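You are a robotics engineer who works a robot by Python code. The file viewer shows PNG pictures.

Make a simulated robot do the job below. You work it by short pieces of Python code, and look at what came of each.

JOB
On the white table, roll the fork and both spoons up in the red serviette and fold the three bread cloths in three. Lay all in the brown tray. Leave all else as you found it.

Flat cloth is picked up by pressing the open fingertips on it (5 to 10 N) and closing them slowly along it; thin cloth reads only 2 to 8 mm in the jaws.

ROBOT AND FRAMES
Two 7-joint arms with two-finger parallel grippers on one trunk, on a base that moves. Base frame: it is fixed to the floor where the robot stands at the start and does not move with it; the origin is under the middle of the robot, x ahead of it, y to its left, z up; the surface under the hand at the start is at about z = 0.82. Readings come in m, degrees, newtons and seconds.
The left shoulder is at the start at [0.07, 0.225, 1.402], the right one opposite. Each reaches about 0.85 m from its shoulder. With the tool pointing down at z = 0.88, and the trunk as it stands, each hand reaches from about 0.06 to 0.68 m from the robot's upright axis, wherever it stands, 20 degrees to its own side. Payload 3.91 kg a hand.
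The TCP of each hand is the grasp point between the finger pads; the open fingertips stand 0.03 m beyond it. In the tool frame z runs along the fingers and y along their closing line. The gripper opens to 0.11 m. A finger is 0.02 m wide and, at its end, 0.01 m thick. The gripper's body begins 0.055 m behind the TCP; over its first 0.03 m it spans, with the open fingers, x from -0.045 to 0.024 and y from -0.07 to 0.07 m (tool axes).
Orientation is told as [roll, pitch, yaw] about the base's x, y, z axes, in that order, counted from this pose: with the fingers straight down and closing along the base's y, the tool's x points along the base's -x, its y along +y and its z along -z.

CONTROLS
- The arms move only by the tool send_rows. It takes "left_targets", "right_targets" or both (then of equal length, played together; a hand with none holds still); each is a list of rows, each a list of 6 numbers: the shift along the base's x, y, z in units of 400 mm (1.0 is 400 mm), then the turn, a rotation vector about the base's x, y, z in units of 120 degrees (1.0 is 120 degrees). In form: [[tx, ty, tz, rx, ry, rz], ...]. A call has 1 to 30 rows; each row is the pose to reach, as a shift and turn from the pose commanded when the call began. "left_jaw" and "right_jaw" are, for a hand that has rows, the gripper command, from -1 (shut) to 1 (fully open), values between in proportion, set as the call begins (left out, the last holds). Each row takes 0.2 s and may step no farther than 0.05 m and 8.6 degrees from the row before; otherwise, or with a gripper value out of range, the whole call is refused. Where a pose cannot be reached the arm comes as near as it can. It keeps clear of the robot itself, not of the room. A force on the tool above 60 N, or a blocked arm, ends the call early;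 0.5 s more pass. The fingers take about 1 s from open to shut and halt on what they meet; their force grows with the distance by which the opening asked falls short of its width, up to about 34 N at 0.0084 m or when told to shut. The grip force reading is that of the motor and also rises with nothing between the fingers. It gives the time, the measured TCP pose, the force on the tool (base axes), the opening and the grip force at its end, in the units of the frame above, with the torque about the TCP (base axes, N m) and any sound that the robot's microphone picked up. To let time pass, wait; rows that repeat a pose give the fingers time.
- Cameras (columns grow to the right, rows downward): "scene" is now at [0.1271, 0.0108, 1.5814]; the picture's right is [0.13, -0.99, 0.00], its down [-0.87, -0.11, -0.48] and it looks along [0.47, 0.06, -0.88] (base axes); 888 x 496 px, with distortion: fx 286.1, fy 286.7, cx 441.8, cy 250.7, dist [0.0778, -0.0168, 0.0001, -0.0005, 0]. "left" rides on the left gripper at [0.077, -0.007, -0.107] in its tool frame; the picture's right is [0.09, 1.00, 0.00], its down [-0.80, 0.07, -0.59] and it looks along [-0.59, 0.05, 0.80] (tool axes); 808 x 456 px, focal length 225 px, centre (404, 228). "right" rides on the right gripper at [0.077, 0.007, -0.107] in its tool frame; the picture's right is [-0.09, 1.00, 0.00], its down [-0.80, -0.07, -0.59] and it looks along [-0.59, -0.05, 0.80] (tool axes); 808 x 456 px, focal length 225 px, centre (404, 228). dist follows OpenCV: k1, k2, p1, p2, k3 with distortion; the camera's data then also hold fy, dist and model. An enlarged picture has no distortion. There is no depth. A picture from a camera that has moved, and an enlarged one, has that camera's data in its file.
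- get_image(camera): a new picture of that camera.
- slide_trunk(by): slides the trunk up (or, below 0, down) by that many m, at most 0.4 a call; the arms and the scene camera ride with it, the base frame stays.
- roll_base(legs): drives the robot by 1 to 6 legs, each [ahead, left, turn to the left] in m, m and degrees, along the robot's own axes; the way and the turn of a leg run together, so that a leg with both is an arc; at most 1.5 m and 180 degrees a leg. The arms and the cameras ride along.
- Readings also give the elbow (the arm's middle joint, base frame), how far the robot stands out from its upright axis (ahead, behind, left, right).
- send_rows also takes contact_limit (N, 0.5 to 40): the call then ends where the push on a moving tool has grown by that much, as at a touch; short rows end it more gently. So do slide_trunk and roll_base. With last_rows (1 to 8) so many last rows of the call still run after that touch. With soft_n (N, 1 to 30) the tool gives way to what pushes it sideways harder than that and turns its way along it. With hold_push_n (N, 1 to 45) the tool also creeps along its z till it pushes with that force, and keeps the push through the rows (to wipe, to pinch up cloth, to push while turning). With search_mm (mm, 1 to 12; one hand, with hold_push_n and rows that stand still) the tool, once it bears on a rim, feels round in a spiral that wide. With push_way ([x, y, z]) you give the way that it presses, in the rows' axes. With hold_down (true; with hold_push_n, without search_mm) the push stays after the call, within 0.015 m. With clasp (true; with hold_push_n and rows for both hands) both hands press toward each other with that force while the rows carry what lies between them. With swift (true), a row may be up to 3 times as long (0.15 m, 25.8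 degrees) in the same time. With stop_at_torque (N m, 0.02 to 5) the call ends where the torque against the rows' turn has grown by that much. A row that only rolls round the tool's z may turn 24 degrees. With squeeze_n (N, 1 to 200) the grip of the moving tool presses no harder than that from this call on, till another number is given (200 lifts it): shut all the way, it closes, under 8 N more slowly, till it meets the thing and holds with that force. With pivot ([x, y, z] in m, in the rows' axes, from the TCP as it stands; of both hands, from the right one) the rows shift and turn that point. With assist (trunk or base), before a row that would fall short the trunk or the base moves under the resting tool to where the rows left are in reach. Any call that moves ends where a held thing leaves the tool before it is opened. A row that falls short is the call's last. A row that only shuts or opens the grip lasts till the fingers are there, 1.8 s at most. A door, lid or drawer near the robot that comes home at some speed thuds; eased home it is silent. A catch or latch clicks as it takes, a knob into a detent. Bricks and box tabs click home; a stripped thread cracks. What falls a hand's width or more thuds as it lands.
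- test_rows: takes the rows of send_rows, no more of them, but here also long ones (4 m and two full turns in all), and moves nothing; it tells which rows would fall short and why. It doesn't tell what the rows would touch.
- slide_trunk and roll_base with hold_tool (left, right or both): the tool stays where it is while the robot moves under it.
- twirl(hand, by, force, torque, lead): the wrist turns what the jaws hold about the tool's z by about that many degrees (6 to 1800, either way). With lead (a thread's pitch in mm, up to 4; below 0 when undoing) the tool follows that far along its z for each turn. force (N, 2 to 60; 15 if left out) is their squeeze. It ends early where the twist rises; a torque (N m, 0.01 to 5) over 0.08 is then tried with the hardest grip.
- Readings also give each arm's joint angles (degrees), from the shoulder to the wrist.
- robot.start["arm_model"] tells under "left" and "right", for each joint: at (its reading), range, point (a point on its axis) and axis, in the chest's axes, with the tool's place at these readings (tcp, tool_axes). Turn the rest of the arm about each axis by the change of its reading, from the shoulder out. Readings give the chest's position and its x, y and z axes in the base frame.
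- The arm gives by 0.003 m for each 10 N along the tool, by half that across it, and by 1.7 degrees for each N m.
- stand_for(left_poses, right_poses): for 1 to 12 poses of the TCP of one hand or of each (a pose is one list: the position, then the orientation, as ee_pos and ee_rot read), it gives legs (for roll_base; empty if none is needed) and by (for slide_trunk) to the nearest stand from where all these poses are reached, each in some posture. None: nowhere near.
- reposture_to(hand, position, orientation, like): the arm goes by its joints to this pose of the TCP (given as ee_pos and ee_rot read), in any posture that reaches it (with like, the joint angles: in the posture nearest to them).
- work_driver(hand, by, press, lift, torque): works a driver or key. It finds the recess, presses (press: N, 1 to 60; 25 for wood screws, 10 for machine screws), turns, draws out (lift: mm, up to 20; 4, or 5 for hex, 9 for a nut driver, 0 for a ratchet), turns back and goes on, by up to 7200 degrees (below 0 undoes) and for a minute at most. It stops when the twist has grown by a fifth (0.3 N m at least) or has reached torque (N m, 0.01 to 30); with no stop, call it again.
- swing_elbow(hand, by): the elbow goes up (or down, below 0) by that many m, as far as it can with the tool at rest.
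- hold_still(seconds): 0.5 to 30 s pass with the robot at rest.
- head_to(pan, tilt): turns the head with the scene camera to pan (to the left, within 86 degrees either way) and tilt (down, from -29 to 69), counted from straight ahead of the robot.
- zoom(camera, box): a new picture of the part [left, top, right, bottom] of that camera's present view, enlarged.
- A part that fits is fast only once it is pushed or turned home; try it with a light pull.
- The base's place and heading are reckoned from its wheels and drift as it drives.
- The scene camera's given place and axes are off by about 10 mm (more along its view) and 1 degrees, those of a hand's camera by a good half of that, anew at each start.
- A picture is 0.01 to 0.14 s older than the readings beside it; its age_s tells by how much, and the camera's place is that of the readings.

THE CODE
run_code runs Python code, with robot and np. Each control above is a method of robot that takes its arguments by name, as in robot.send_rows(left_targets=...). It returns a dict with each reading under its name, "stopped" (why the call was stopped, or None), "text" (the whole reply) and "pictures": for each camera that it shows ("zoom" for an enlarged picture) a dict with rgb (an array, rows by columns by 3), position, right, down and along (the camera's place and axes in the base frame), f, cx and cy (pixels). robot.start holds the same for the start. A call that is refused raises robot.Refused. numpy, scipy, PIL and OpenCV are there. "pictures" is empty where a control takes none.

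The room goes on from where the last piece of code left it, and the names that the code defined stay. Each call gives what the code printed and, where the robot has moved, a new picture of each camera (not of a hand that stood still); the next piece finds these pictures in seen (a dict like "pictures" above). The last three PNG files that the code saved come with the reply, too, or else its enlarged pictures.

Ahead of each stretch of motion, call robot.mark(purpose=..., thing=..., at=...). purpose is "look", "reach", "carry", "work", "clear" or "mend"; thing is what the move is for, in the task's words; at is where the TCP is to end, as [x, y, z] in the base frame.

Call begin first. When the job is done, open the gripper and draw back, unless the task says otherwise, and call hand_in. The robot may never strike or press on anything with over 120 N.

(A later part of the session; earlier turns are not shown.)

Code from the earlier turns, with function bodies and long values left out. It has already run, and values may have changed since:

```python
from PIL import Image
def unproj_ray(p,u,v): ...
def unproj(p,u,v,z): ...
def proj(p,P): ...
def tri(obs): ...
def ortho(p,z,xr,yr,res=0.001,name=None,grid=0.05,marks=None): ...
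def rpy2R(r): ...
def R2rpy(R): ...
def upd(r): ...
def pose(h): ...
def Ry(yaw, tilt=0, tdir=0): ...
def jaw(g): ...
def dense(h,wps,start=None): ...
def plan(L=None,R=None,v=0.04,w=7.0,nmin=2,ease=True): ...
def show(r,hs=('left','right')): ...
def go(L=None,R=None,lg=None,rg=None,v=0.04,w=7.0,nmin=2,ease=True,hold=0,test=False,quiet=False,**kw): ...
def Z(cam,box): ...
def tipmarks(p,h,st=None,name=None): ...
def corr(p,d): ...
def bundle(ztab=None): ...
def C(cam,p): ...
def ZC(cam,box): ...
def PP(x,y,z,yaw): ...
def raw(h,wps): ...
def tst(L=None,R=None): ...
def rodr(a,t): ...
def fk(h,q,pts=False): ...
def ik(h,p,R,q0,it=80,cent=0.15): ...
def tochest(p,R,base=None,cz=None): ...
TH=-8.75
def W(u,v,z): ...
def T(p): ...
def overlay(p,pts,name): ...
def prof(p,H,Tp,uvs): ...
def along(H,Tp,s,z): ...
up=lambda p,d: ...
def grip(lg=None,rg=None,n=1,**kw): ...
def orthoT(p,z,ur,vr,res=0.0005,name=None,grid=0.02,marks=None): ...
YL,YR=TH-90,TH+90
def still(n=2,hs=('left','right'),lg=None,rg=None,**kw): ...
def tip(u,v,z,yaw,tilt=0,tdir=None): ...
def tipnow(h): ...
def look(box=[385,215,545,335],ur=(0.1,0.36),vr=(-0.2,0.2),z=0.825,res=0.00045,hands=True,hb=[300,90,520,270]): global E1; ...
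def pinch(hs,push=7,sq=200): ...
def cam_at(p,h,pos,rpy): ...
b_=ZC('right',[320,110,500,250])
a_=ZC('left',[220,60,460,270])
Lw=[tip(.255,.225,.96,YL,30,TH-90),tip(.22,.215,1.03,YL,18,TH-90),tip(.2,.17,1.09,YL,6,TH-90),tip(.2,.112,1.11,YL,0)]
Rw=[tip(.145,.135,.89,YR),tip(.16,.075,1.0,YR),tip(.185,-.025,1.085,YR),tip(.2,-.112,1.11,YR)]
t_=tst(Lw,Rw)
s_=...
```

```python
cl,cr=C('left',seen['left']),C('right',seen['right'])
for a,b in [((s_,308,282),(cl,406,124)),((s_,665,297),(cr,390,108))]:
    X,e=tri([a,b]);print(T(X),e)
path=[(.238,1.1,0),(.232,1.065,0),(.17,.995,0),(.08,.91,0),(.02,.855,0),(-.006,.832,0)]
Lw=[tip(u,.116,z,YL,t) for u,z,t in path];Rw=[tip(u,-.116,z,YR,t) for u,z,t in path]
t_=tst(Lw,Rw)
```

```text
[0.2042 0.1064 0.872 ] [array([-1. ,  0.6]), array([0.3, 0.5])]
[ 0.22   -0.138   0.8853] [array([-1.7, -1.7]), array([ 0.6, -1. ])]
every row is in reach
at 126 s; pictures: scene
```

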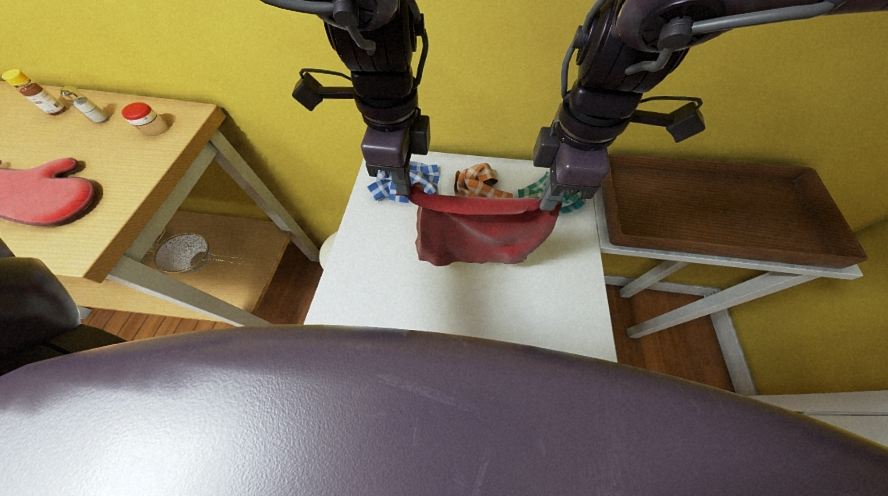

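```python
path=[(.232,1.09,0),(.23,1.048,0),(.165,.978,0),(.08,.897,0),(.025,.85,0),(.002,.834,0)]
Lw=[tip(u,.117,z,YL,t) for u,z,t in path];Rw=[tip(u,-.117,z,YR,t) for u,z,t in path]
robot.mark(purpose='mend',thing='red serviette',at=Lw[-1][0].tolist())
r=go(Lw,Rw,v=0.028)
look(box=[370,215,560,350],ur=(0.0,0.33),res=0.0005,hb=[260,60,560,280])
```

```text
t=129.3 stopped=None
  left [0.3177, 0.2675, 0.8638] [-0.2, -0.1, -99.0] F[0.9, -0.7, 0.7] gap 0.0019 grip 20.9 q[83, 29, -128, 132, -61, -31, 97]
  right [0.2815, 0.0359, 0.8641] [-0.1, -0.1, 81.3] F[1.3, 2.7, 0.3] gap 0.0019 grip 20.0 q[84, 26, -129, 132, -60, -31, 100]
  >> left joints allow a turn about the tool's z of: [280.0, -80.0] | right joints allow a turn about the tool's z of: [80.0, -280.0] (13s real)
at 129 s; pictures: scene, right, left, o1.png, a.png, b.png
```

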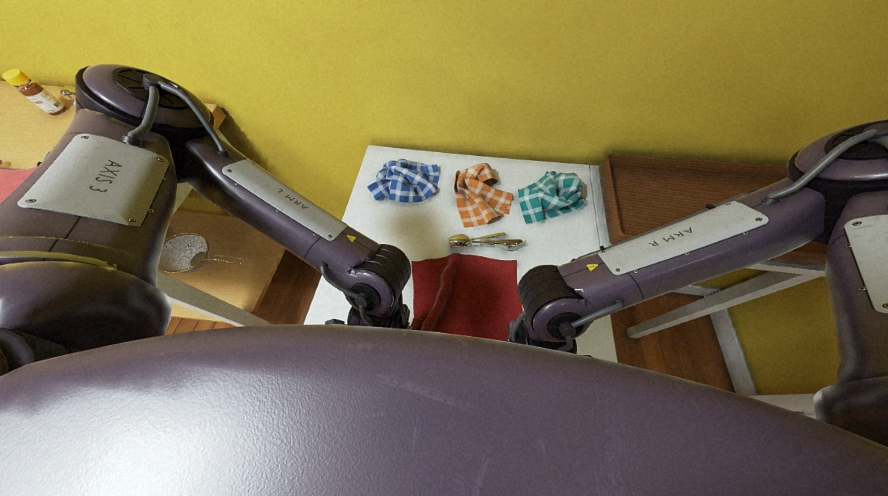

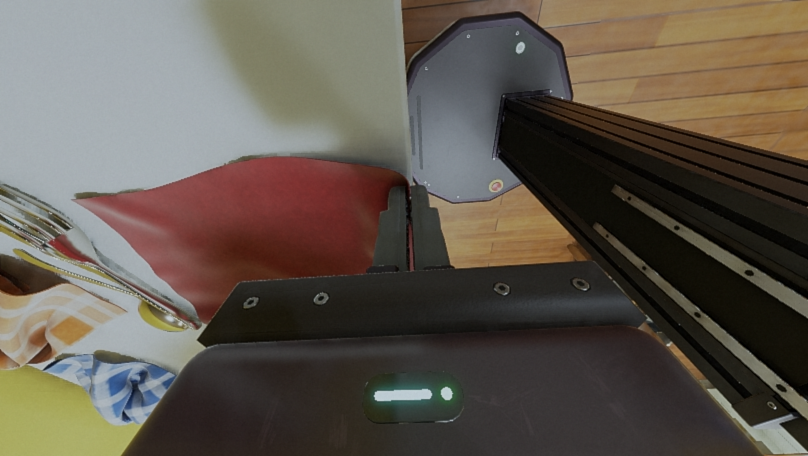

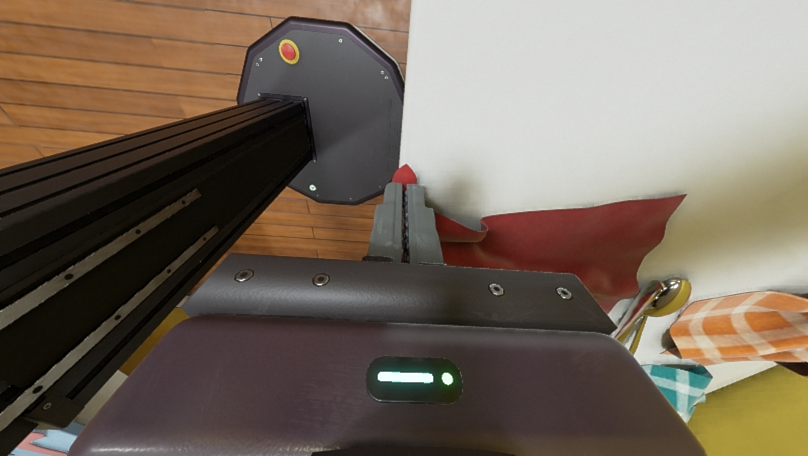

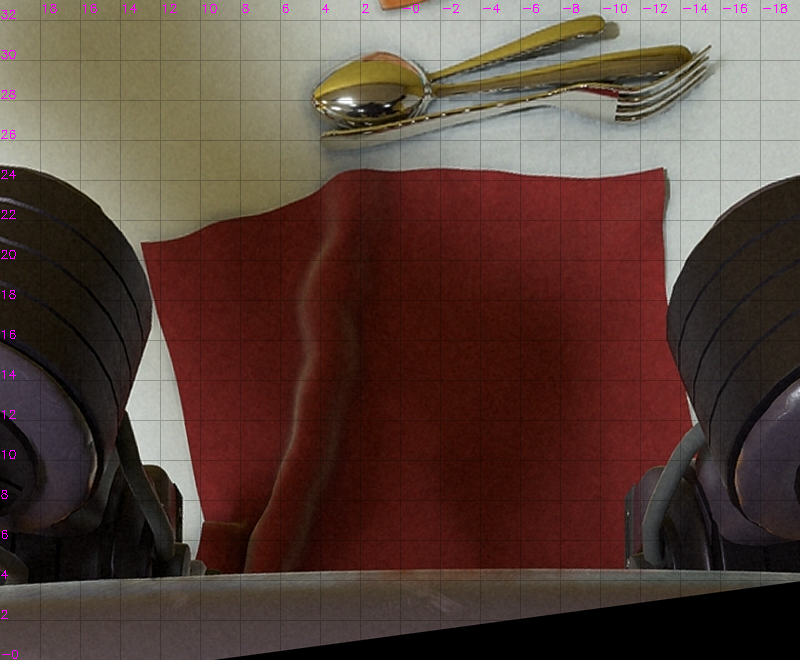

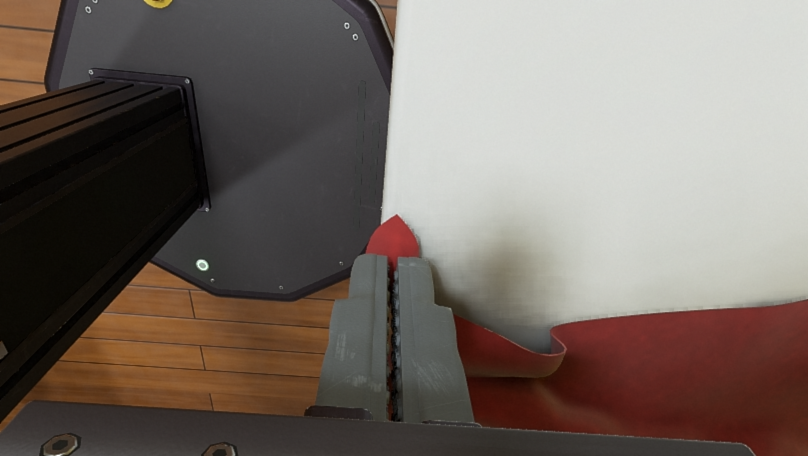

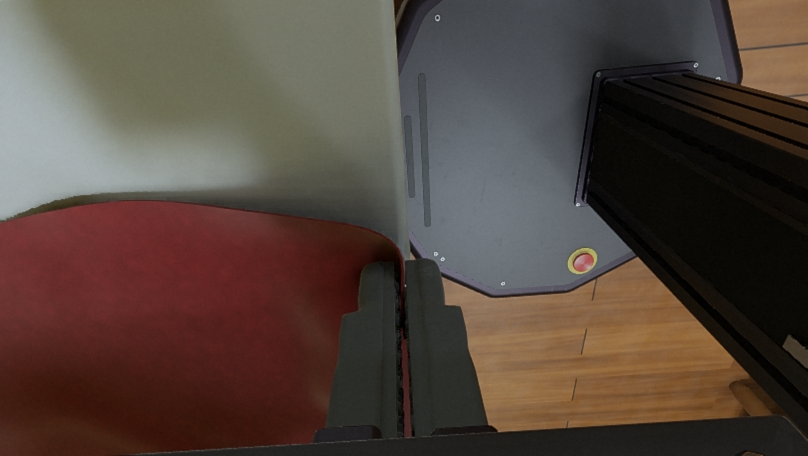

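```python
robot.mark(purpose='mend',thing='red serviette',at=tip(-.028,.122,.832,YL)[0].tolist())
t_=tst(L=[tip(-.028,.122,.832,YL)])
if 'every row' in t_['text']: r=go(L=[tip(-.028,.122,.832,YL)],v=0.015,nmin=3)
r=grip(0.03,0.03,squeeze_n=200)
robot.mark(purpose='mend',thing='red serviette and cutlery',at=tip(.19,.13,.89,YL)[0].tolist())
r=go(L=[tip(-.02,.125,.875,YL),tip(.1,.14,.9,YL),tip(.19,.14,.89,YL)],R=[tip(.005,-.12,.875,YR),tip(.14,-.14,.91,YR),tip(.27,-.13,.915,YR)],v=0.04)
look(box=[370,205,560,350],ur=(0.03,0.35),res=0.0005,hb=[240,60,600,290])
```

```text
every row is in reach
t=130.5 stopped=None
  left [0.2885, 0.2761, 0.8628] [0.2, 0.3, -98.5] F[1.0, -1.5, 0.6] gap 0.0019 grip 21.4 q[77, 29, -127, 135, -65, -38, 101]
  >> left joints allow a turn about the tool's z of: [280.0, -80.0] (4s real)
t=131.8 stopped=None
  left [0.2896, 0.2773, 0.8623] [0.1, 0.3, -98.5] F[0.8, 1.1, -0.1] gap 0.0296 grip 0.0 q[78, 29, -127, 135, -65, -38, 101]
  right [0.2815, 0.0368, 0.8642] [0.0, -0.2, 81.3] F[0.4, 1.1, 1.0] gap 0.0296 grip 0.1 q[84, 26, -129, 132, -60, -31, 100]
t=134.4 stopped=None
  left [0.5077, 0.2604, 0.9204] [0.0, 0.2, -99.0] F[1.1, 1.4, 0.1] gap 0.0296 grip 0.0 q[94, 37, -116, 112, -67, -6, 73]
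  right [0.5455, -0.0166, 0.945] [0.1, 0.3, 81.3] F[0.7, 0.2, 1.5] gap 0.0296 grip 0.1 q[101, 27, -120, 96, -64, 7, 68]
  >> left joints allow a turn about the tool's z of: [250.0, -100.0] | right joints allow a turn about the tool's z of: [110.0, -250.0] (6s real)
at 134 s; pictures: scene, right, left, o1.png, a.png, b.png
```

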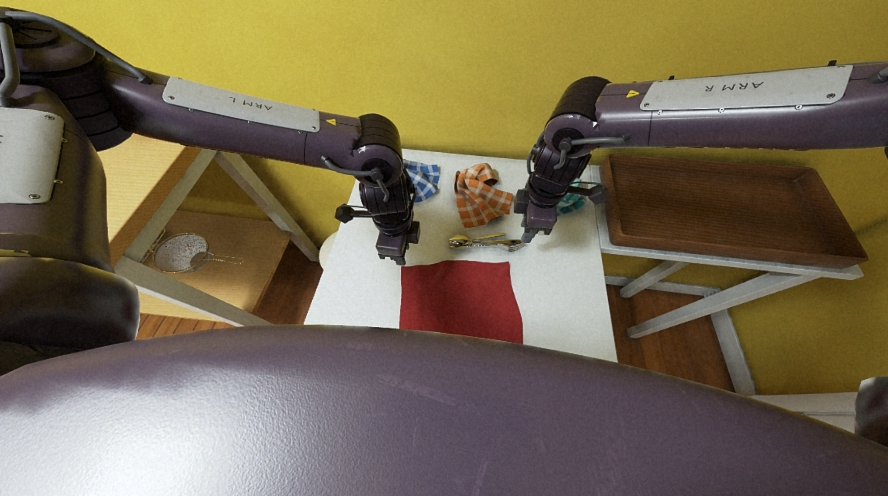

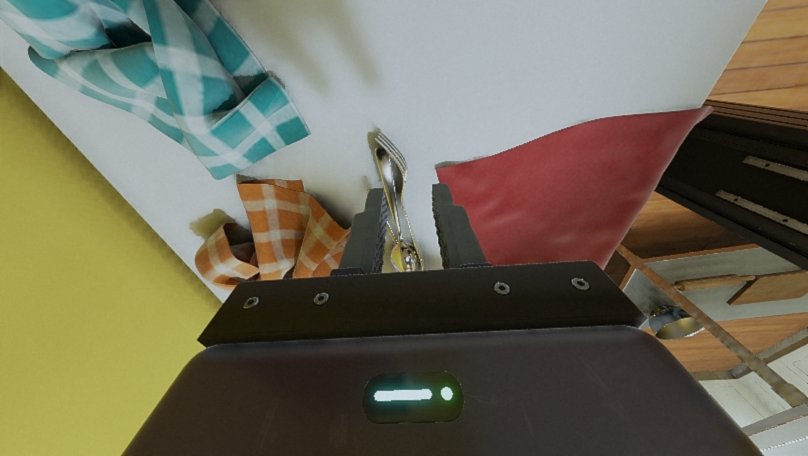

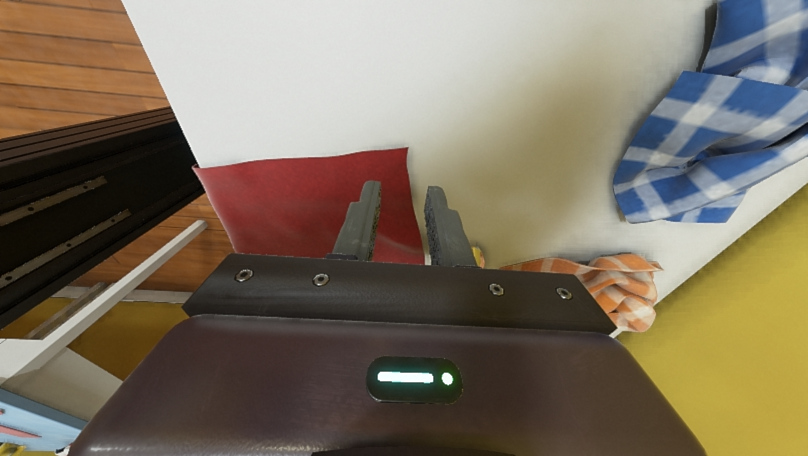

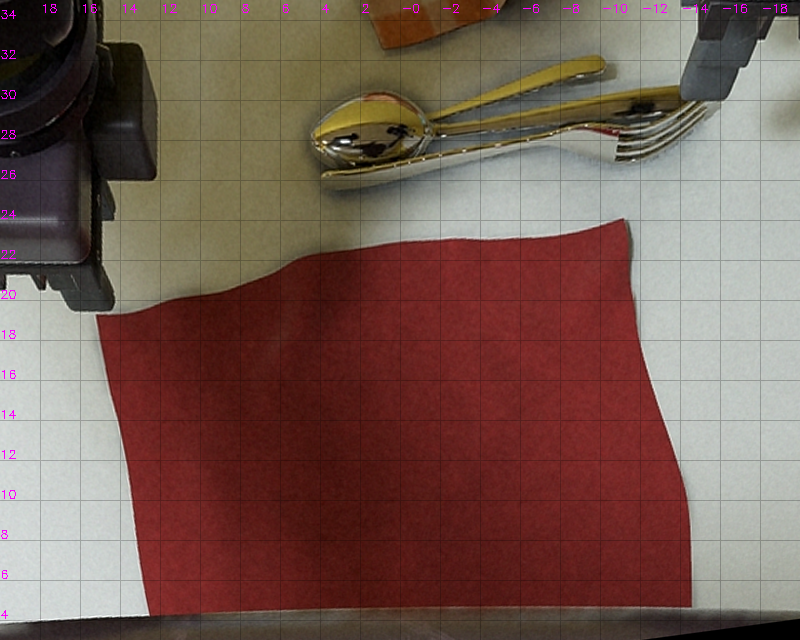

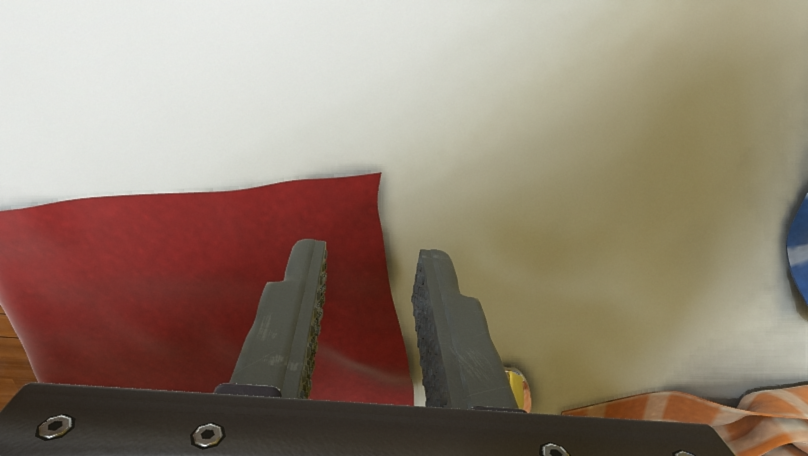

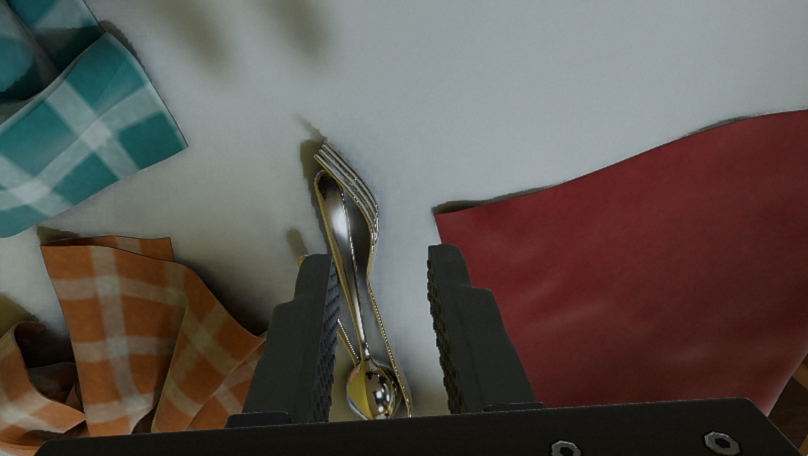

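```python
s_=ZC('scene',[443,222,531,266]);b_=ZC('right',[345,120,445,280])
```

```text
at 134 s; pictures: 212_zoom.png, 213_zoom.png
```

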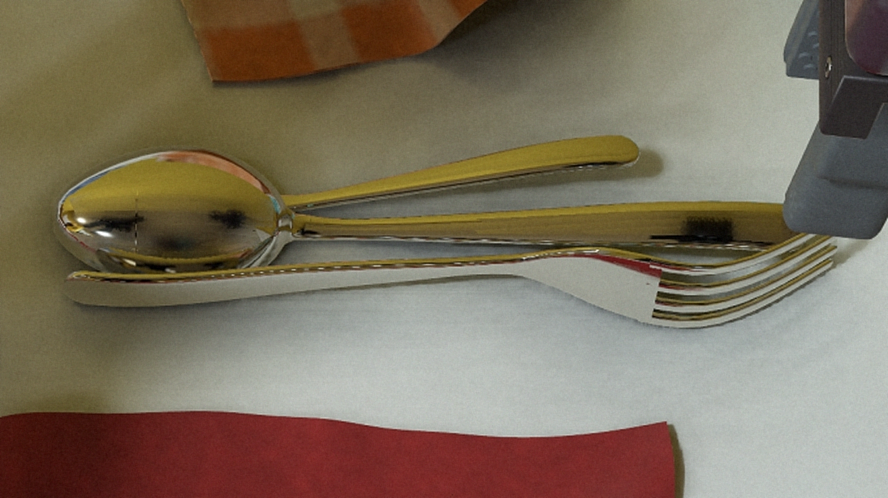

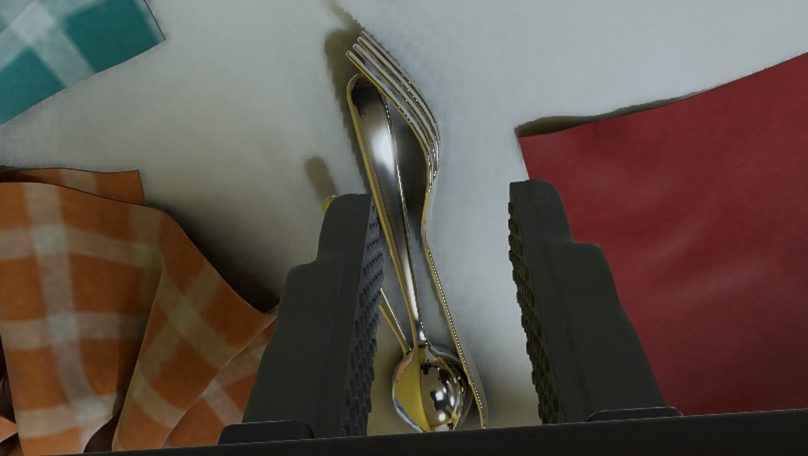

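```python
Rw=[tip(.283,-.075,.885,YR+4),tip(.286,-.046,.855,YR+7),tip(.286,-.045,.8208,YR+7)]
robot.mark(purpose='mend',thing='fork and both spoons',at=Rw[-1][0].tolist())
r=go(R=Rw,rg=0.05,v=0.025)
r=grip(rg=0,squeeze_n=20)
s_=ZC('scene',[443,222,531,266]);b_=ZC('right',[300,0,520,270]);a_=ZC('left',[430,200,560,290])
```

```text
t=136.0 stopped=None
  right [0.5732, 0.0643, 0.8506] [0.1, -0.1, 88.3] F[-1.1, 0.1, 3.7] gap 0.0498 grip 0.0 q[88, 8, -123, 75, -57, 6, 62]
  >> right joints allow a turn about the tool's z of: [130.0, -250.0] (1s real)
t=138.9 stopped=None
  right [0.5736, 0.0645, 0.8512] [-0.3, 0.1, 88.1] F[-0.4, 0.7, 5.2] gap 0.0068 grip 29.4 q[88, 8, -123, 75, -57, 5, 63]
at 139 s; pictures: scene, right, 216_zoom.png, 217_zoom.png, 218_zoom.png
```

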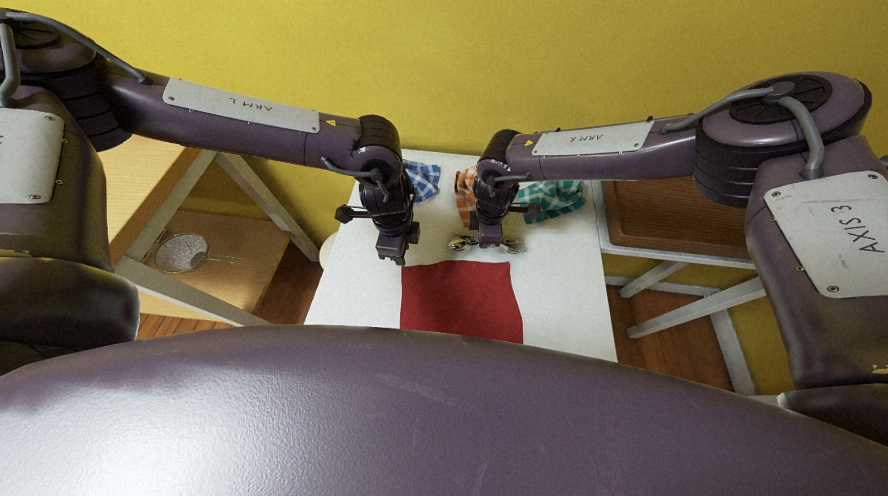

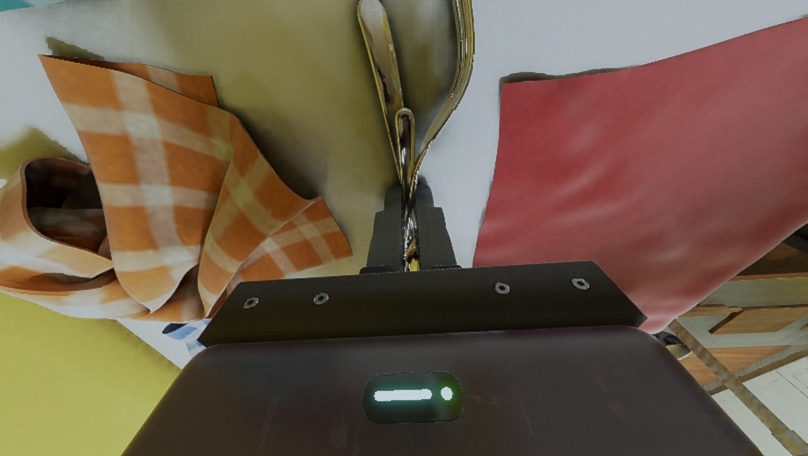

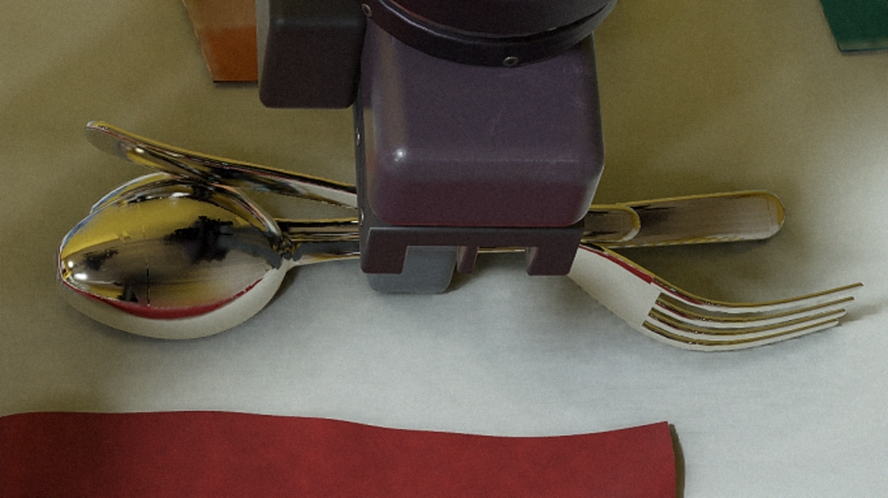

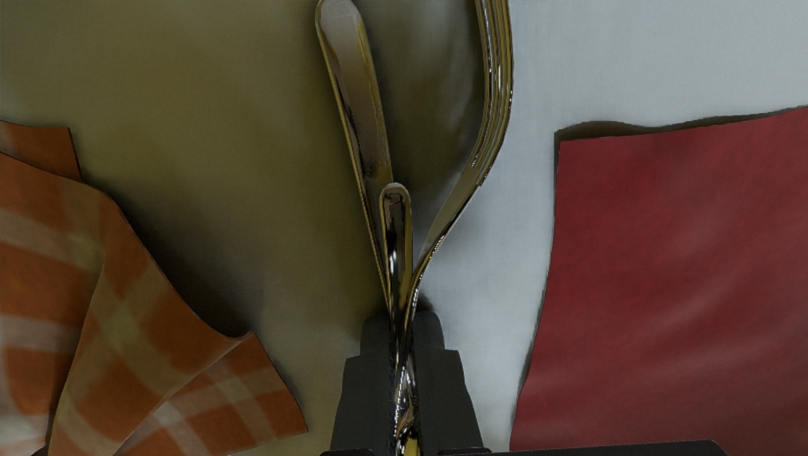

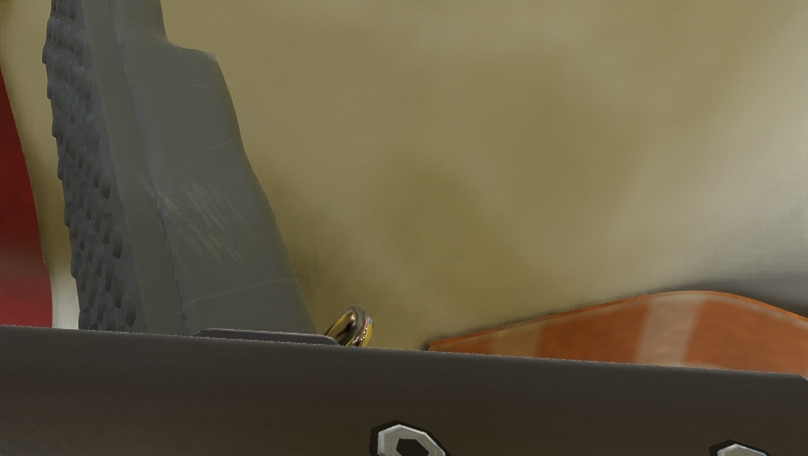

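```python
robot.mark(purpose='carry',thing='fork and both spoons',at=tip(.14,.015,.827,YR+10)[0].tolist())
r=go(R=[tip(.285,-.045,.85,YR+7)],rg=0,v=0.012,squeeze_n=200)
s_=ZC('scene',[443,215,541,266]);b_=ZC('right',[300,0,520,270])
```

```text
t=140.0 stopped=None
  right [0.5735, 0.0638, 0.8798] [-0.1, -0.3, 88.1] F[0.9, 1.5, -1.5] gap 0.0027 grip 15.0 q[91, 10, -121, 79, -59, 6, 64]
  >> right joints allow a turn about the tool's z of: [120.0, -250.0] (2s real)
at 140 s; pictures: scene, right, 221_zoom.png, 222_zoom.png
```

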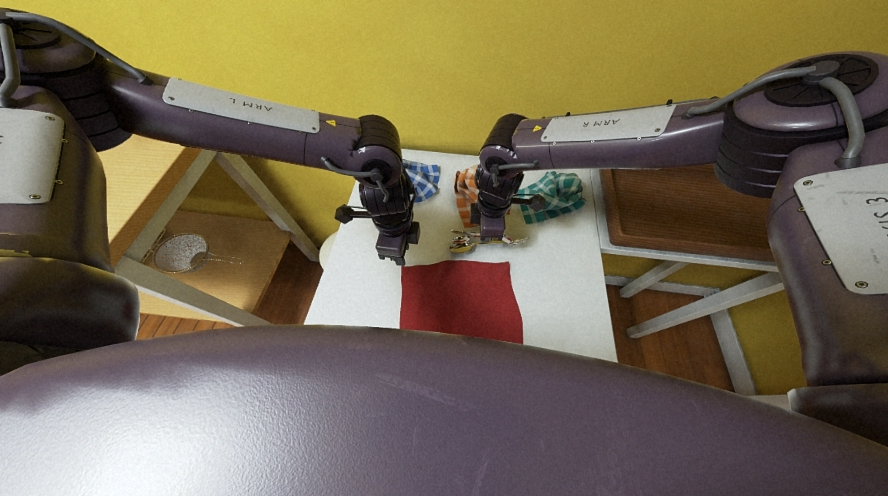

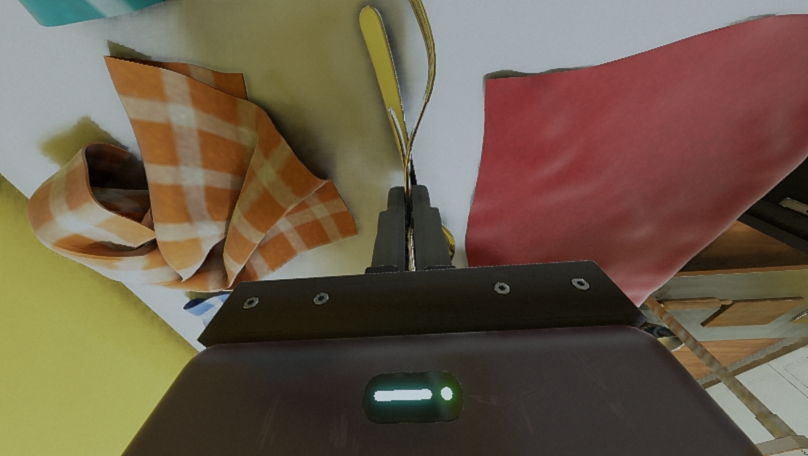

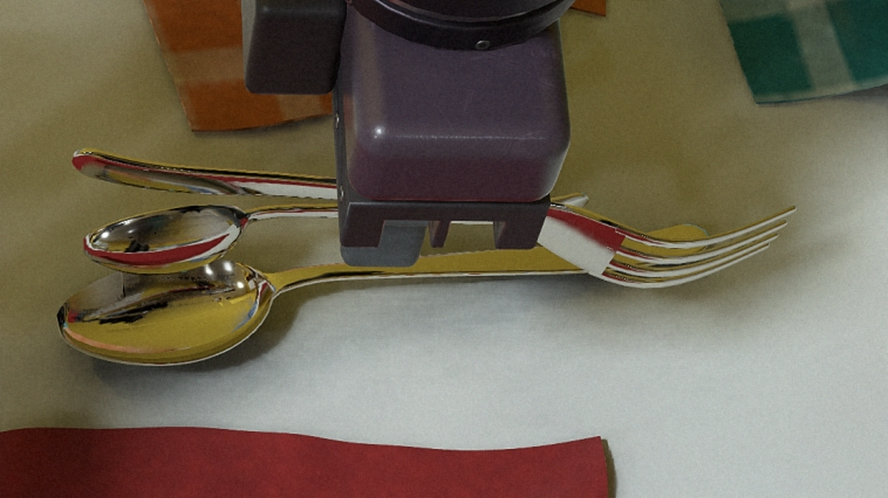

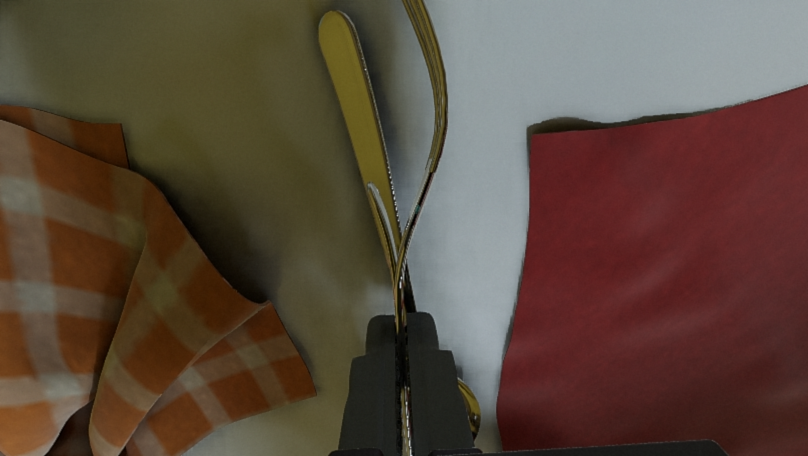

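```python
Lw=[tip(.185,.15,.89,YL+5),tip(.18,.16,.89,YL+10),tip(.18,.16,.89,YL+10)]
Rw=[tip(.23,-.025,.862,YR+8),tip(.145,.012,.853,YR+10),tip(.138,.014,.831,YR+10)]
t_=tst(Lw,Rw)
r=go(Lw,Rw,v=0.025)
robot.mark(purpose='clear',thing='fork and teaspoon',at=tip(.14,.014,.88,YR+10)[0].tolist())
r=grip(rg=0.016)
robot.mark(purpose='reach',thing='big spoon',at=tip(.27,-.04,.88,YR+10)[0].tolist())
r=go(R=[tip(.14,.012,.872,YR+10),tip(.22,-.03,.885,YR+12),tip(.28,-.05,.875,YR+14)],v=0.03)
look(box=[385,205,555,335],ur=(0.07,0.35),res=0.0005,hb=[240,0,600,270])
```

```text
every row is in reach
t=142.7 stopped=None
  left [0.5002, 0.2829, 0.9202] [-0.3, -0.4, -88.9] F[1.0, 1.8, 1.4] gap 0.0296 grip 0.1 q[93, 42, -116, 115, -67, -7, 80]
  right [0.4357, 0.1444, 0.8614] [0.3, 0.2, 91.2] F[1.9, 1.6, 2.1] gap 0.0027 grip 15.1 q[87, 5, -119, 99, -61, -8, 84]
  >> left joints allow a turn about the tool's z of: [260.0, -90.0] | right joints allow a turn about the tool's z of: [100.0, -270.0] (4s real)
t=143.6 stopped=None
  right [0.4358, 0.1441, 0.8619] [0.4, 0.2, 91.2] F[1.6, 1.6, 2.8] gap 0.016 grip 0.2 q[87, 5, -119, 99, -61, -7, 84]
t=146.0 stopped=None
  right [0.5669, 0.0603, 0.9047] [-0.2, -0.2, 95.2] F[0.6, -0.1, 1.8] gap 0.016 grip 0.0 q[94, 12, -120, 84, -60, 7, 58]
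  >> right joints allow a turn about the tool's z of: [120.0, -240.0] (6s real)
at 146 s; pictures: scene, right, left, o1.png, a.png, b.png
```

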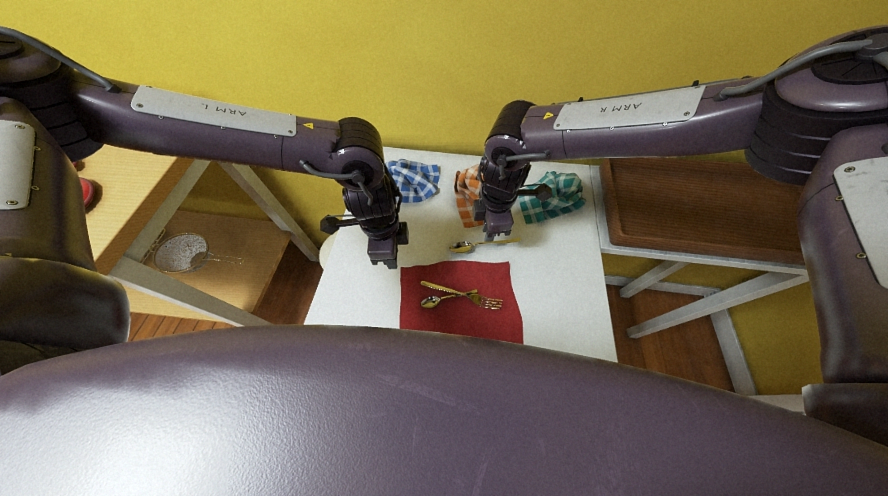

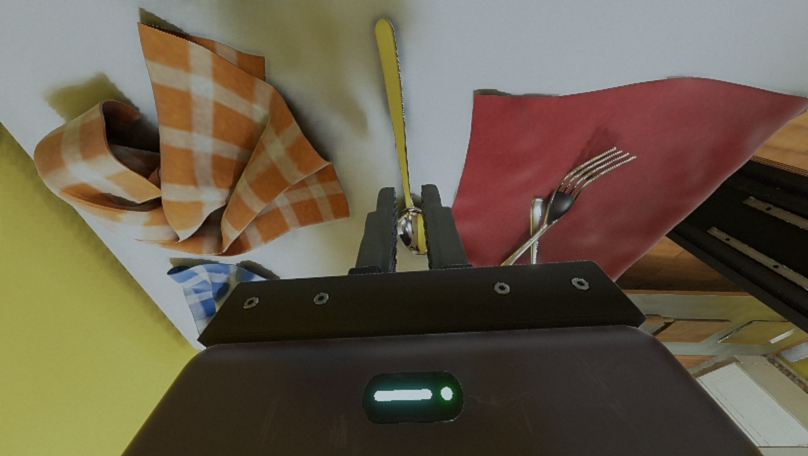

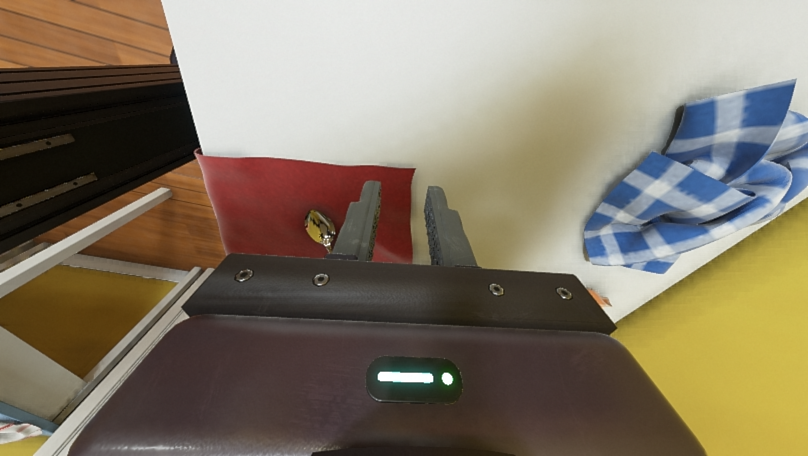

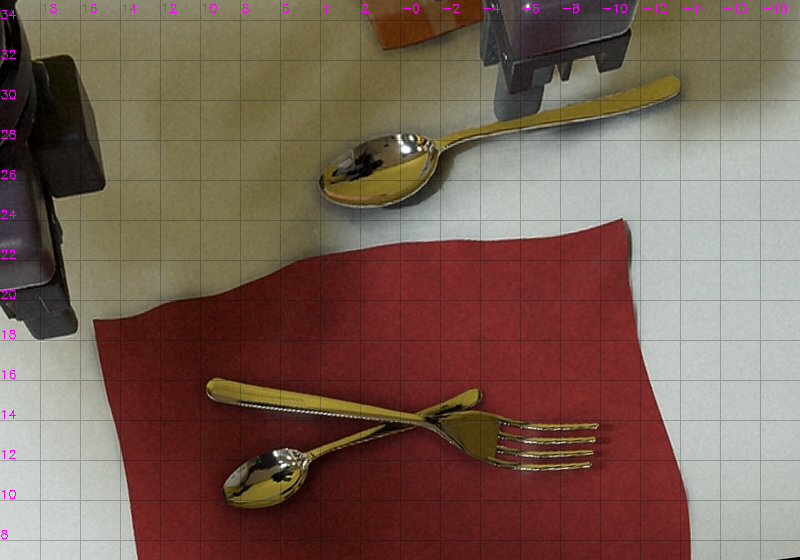

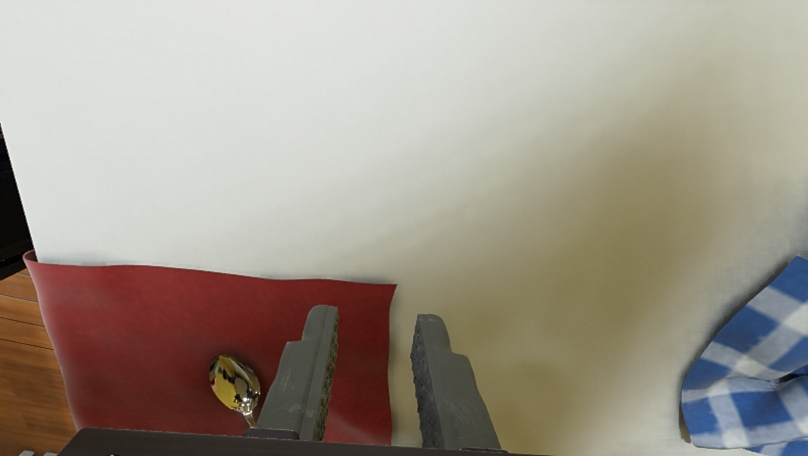

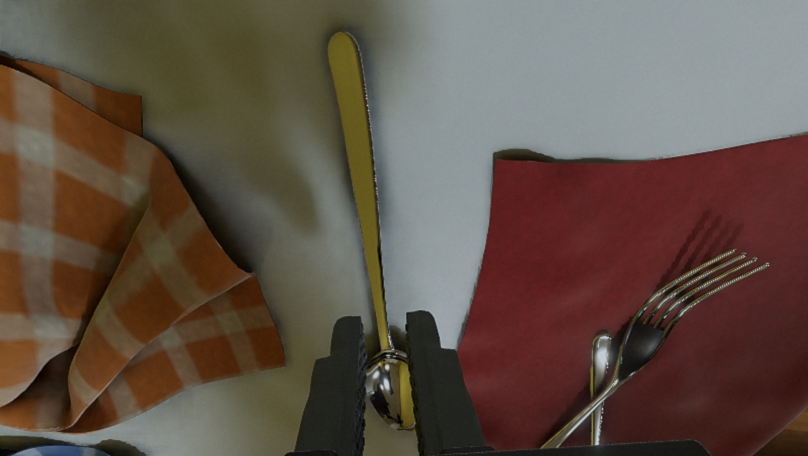

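```python
cr=C('right',seen['right'])
e_=T(unproj(cr,383,20,.8225));n_=T(unproj(cr,407,207,.837));print(e_,n_)
d=(n_-e_)[:2];d/=np.linalg.norm(d);gs2=e_[:2]+0.1*d;ys2=np.degrees(np.arctan2(-d[0],d[1]));print(gs2,ys2)
Lw=[tip(.16,.09,.885,YL-2),tip(.1475,.043,.85,YL-9),tip(.1475,.042,.8228,YL-9)]
Rw=[tip(gs2[0],gs2[1]-.003,.865,YR+ys2),tip(*gs2,.848,YR+ys2),tip(*gs2,.825,YR+ys2)]
t_=tst(Lw,Rw)
if 'every row' in t_['text']:
    robot.mark(purpose='mend',thing='fork and big spoon',at=Lw[-1][0].tolist())
    r=go(Lw,Rw,lg=0.019,rg=0.024,v=0.025)
    a_=ZC('left',[300,60,520,270]);b_=ZC('right',[300,60,520,270])
```

```text
[ 0.3112 -0.14    0.8225] [ 0.2763 -0.0202  0.837 ]
[ 0.2832 -0.044 ] 16.20768992315264
every row is in reach
t=148.8 stopped=None
  left [0.4515, 0.1715, 0.853] [0.1, 0.3, -107.2] F[1.6, -0.3, 1.3] gap 0.0186 grip 0.1 q[84, 17, -118, 104, -62, -13, 76]
  right [0.5717, 0.0655, 0.8552] [0.1, -0.2, 97.6] F[0.2, 0.6, 1.7] gap 0.0239 grip 0.2 q[88, 8, -123, 76, -57, 6, 54]
  >> left joints allow a turn about the tool's z of: [260.0, -100.0] | right joints allow a turn about the tool's z of: [140.0, -240.0] (5s real)
at 149 s; pictures: scene, right, left, 234_zoom.png, 235_zoom.png
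```

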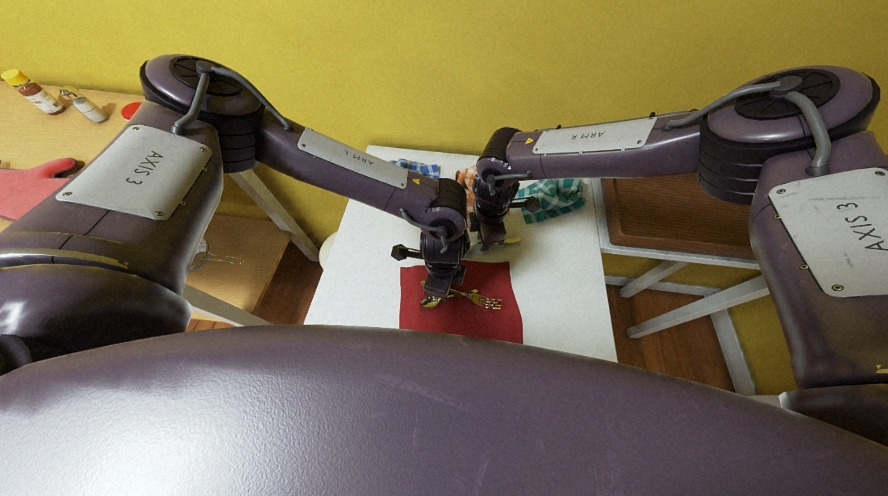

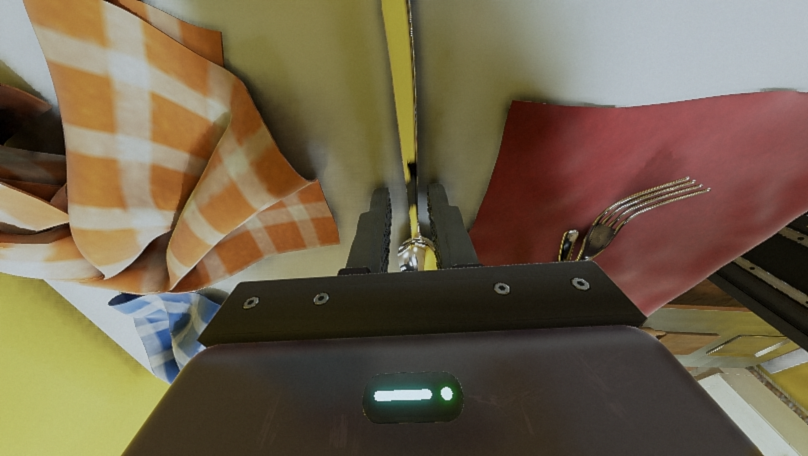

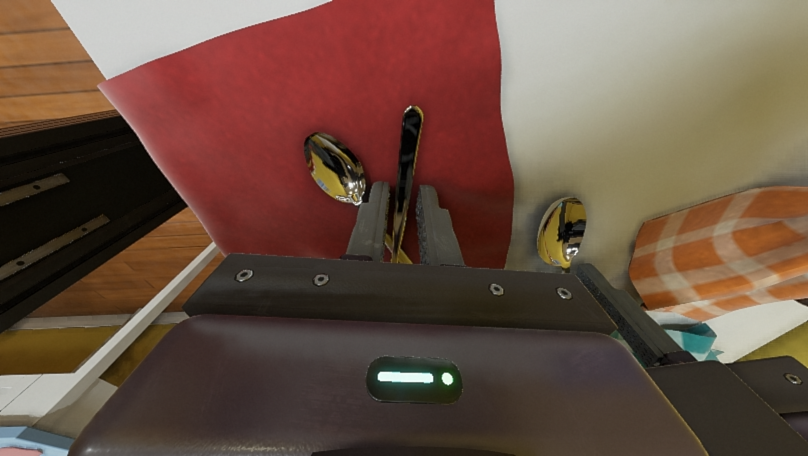

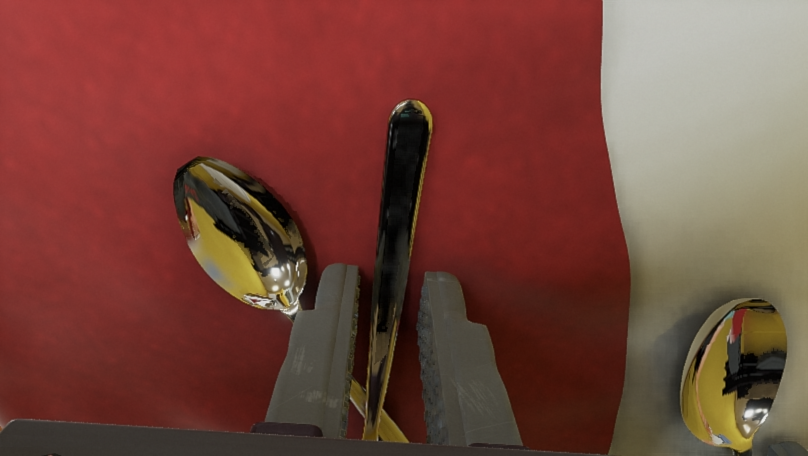

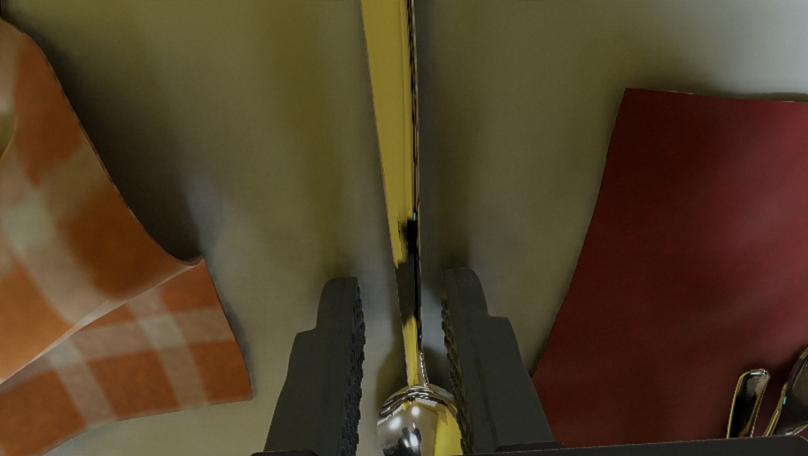

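```python
r=grip(0,0,squeeze_n=200)
a10=np.array([-np.sin(np.radians(10)),np.cos(np.radians(10))]);n10=np.array([a10[1],-a10[0]]);c0=np.array([.131,.007])
cf=lambda a,n:c0+a*a10+n*n10
if r['left_finger_gap']>0.003:
    Lw=[tip(.1475,.043,.835,YL-8),tip(*cf(.042,.021),.836,YL+8),tip(*cf(.042,.019),.8245,YL+10)]
    robot.mark(purpose='carry',thing='fork',at=Lw[-1][0].tolist())
    r=go(L=Lw,v=0.012,w=5)
    r=grip(lg=0.015)
a_=ZC('left',[300,60,520,270])
```

```text
t=149.6 stopped=None
  left [0.4516, 0.1715, 0.853] [0.0, 0.3, -107.5] F[1.0, 0.3, 1.7] gap 0.0087 grip 34.1 q[84, 17, -118, 104, -62, -13, 76]
  right [0.5718, 0.0658, 0.8543] [0.1, -0.2, 97.6] F[0.5, 0.7, 2.4] gap 0.0057 grip 33.9 q[88, 8, -123, 76, -57, 6, 54]
t=151.7 stopped=None
  left [0.4463, 0.1811, 0.8544] [0.3, -0.3, -88.6] F[2.2, 3.8, 0.8] gap 0.0087 grip 33.7 q[81, 21, -115, 106, -64, -16, 94]
  >> left joints allow a turn about the tool's z of: [280.0, -80.0] (5s real)
t=152.5 stopped=None
  left [0.4466, 0.1812, 0.8541] [0.1, -0.2, -88.7] F[2.2, 3.1, 0.6] gap 0.0148 grip 0.1 q[81, 21, -115, 106, -64, -16, 93]
at 153 s; pictures: scene, right, left, 240_zoom.png
```

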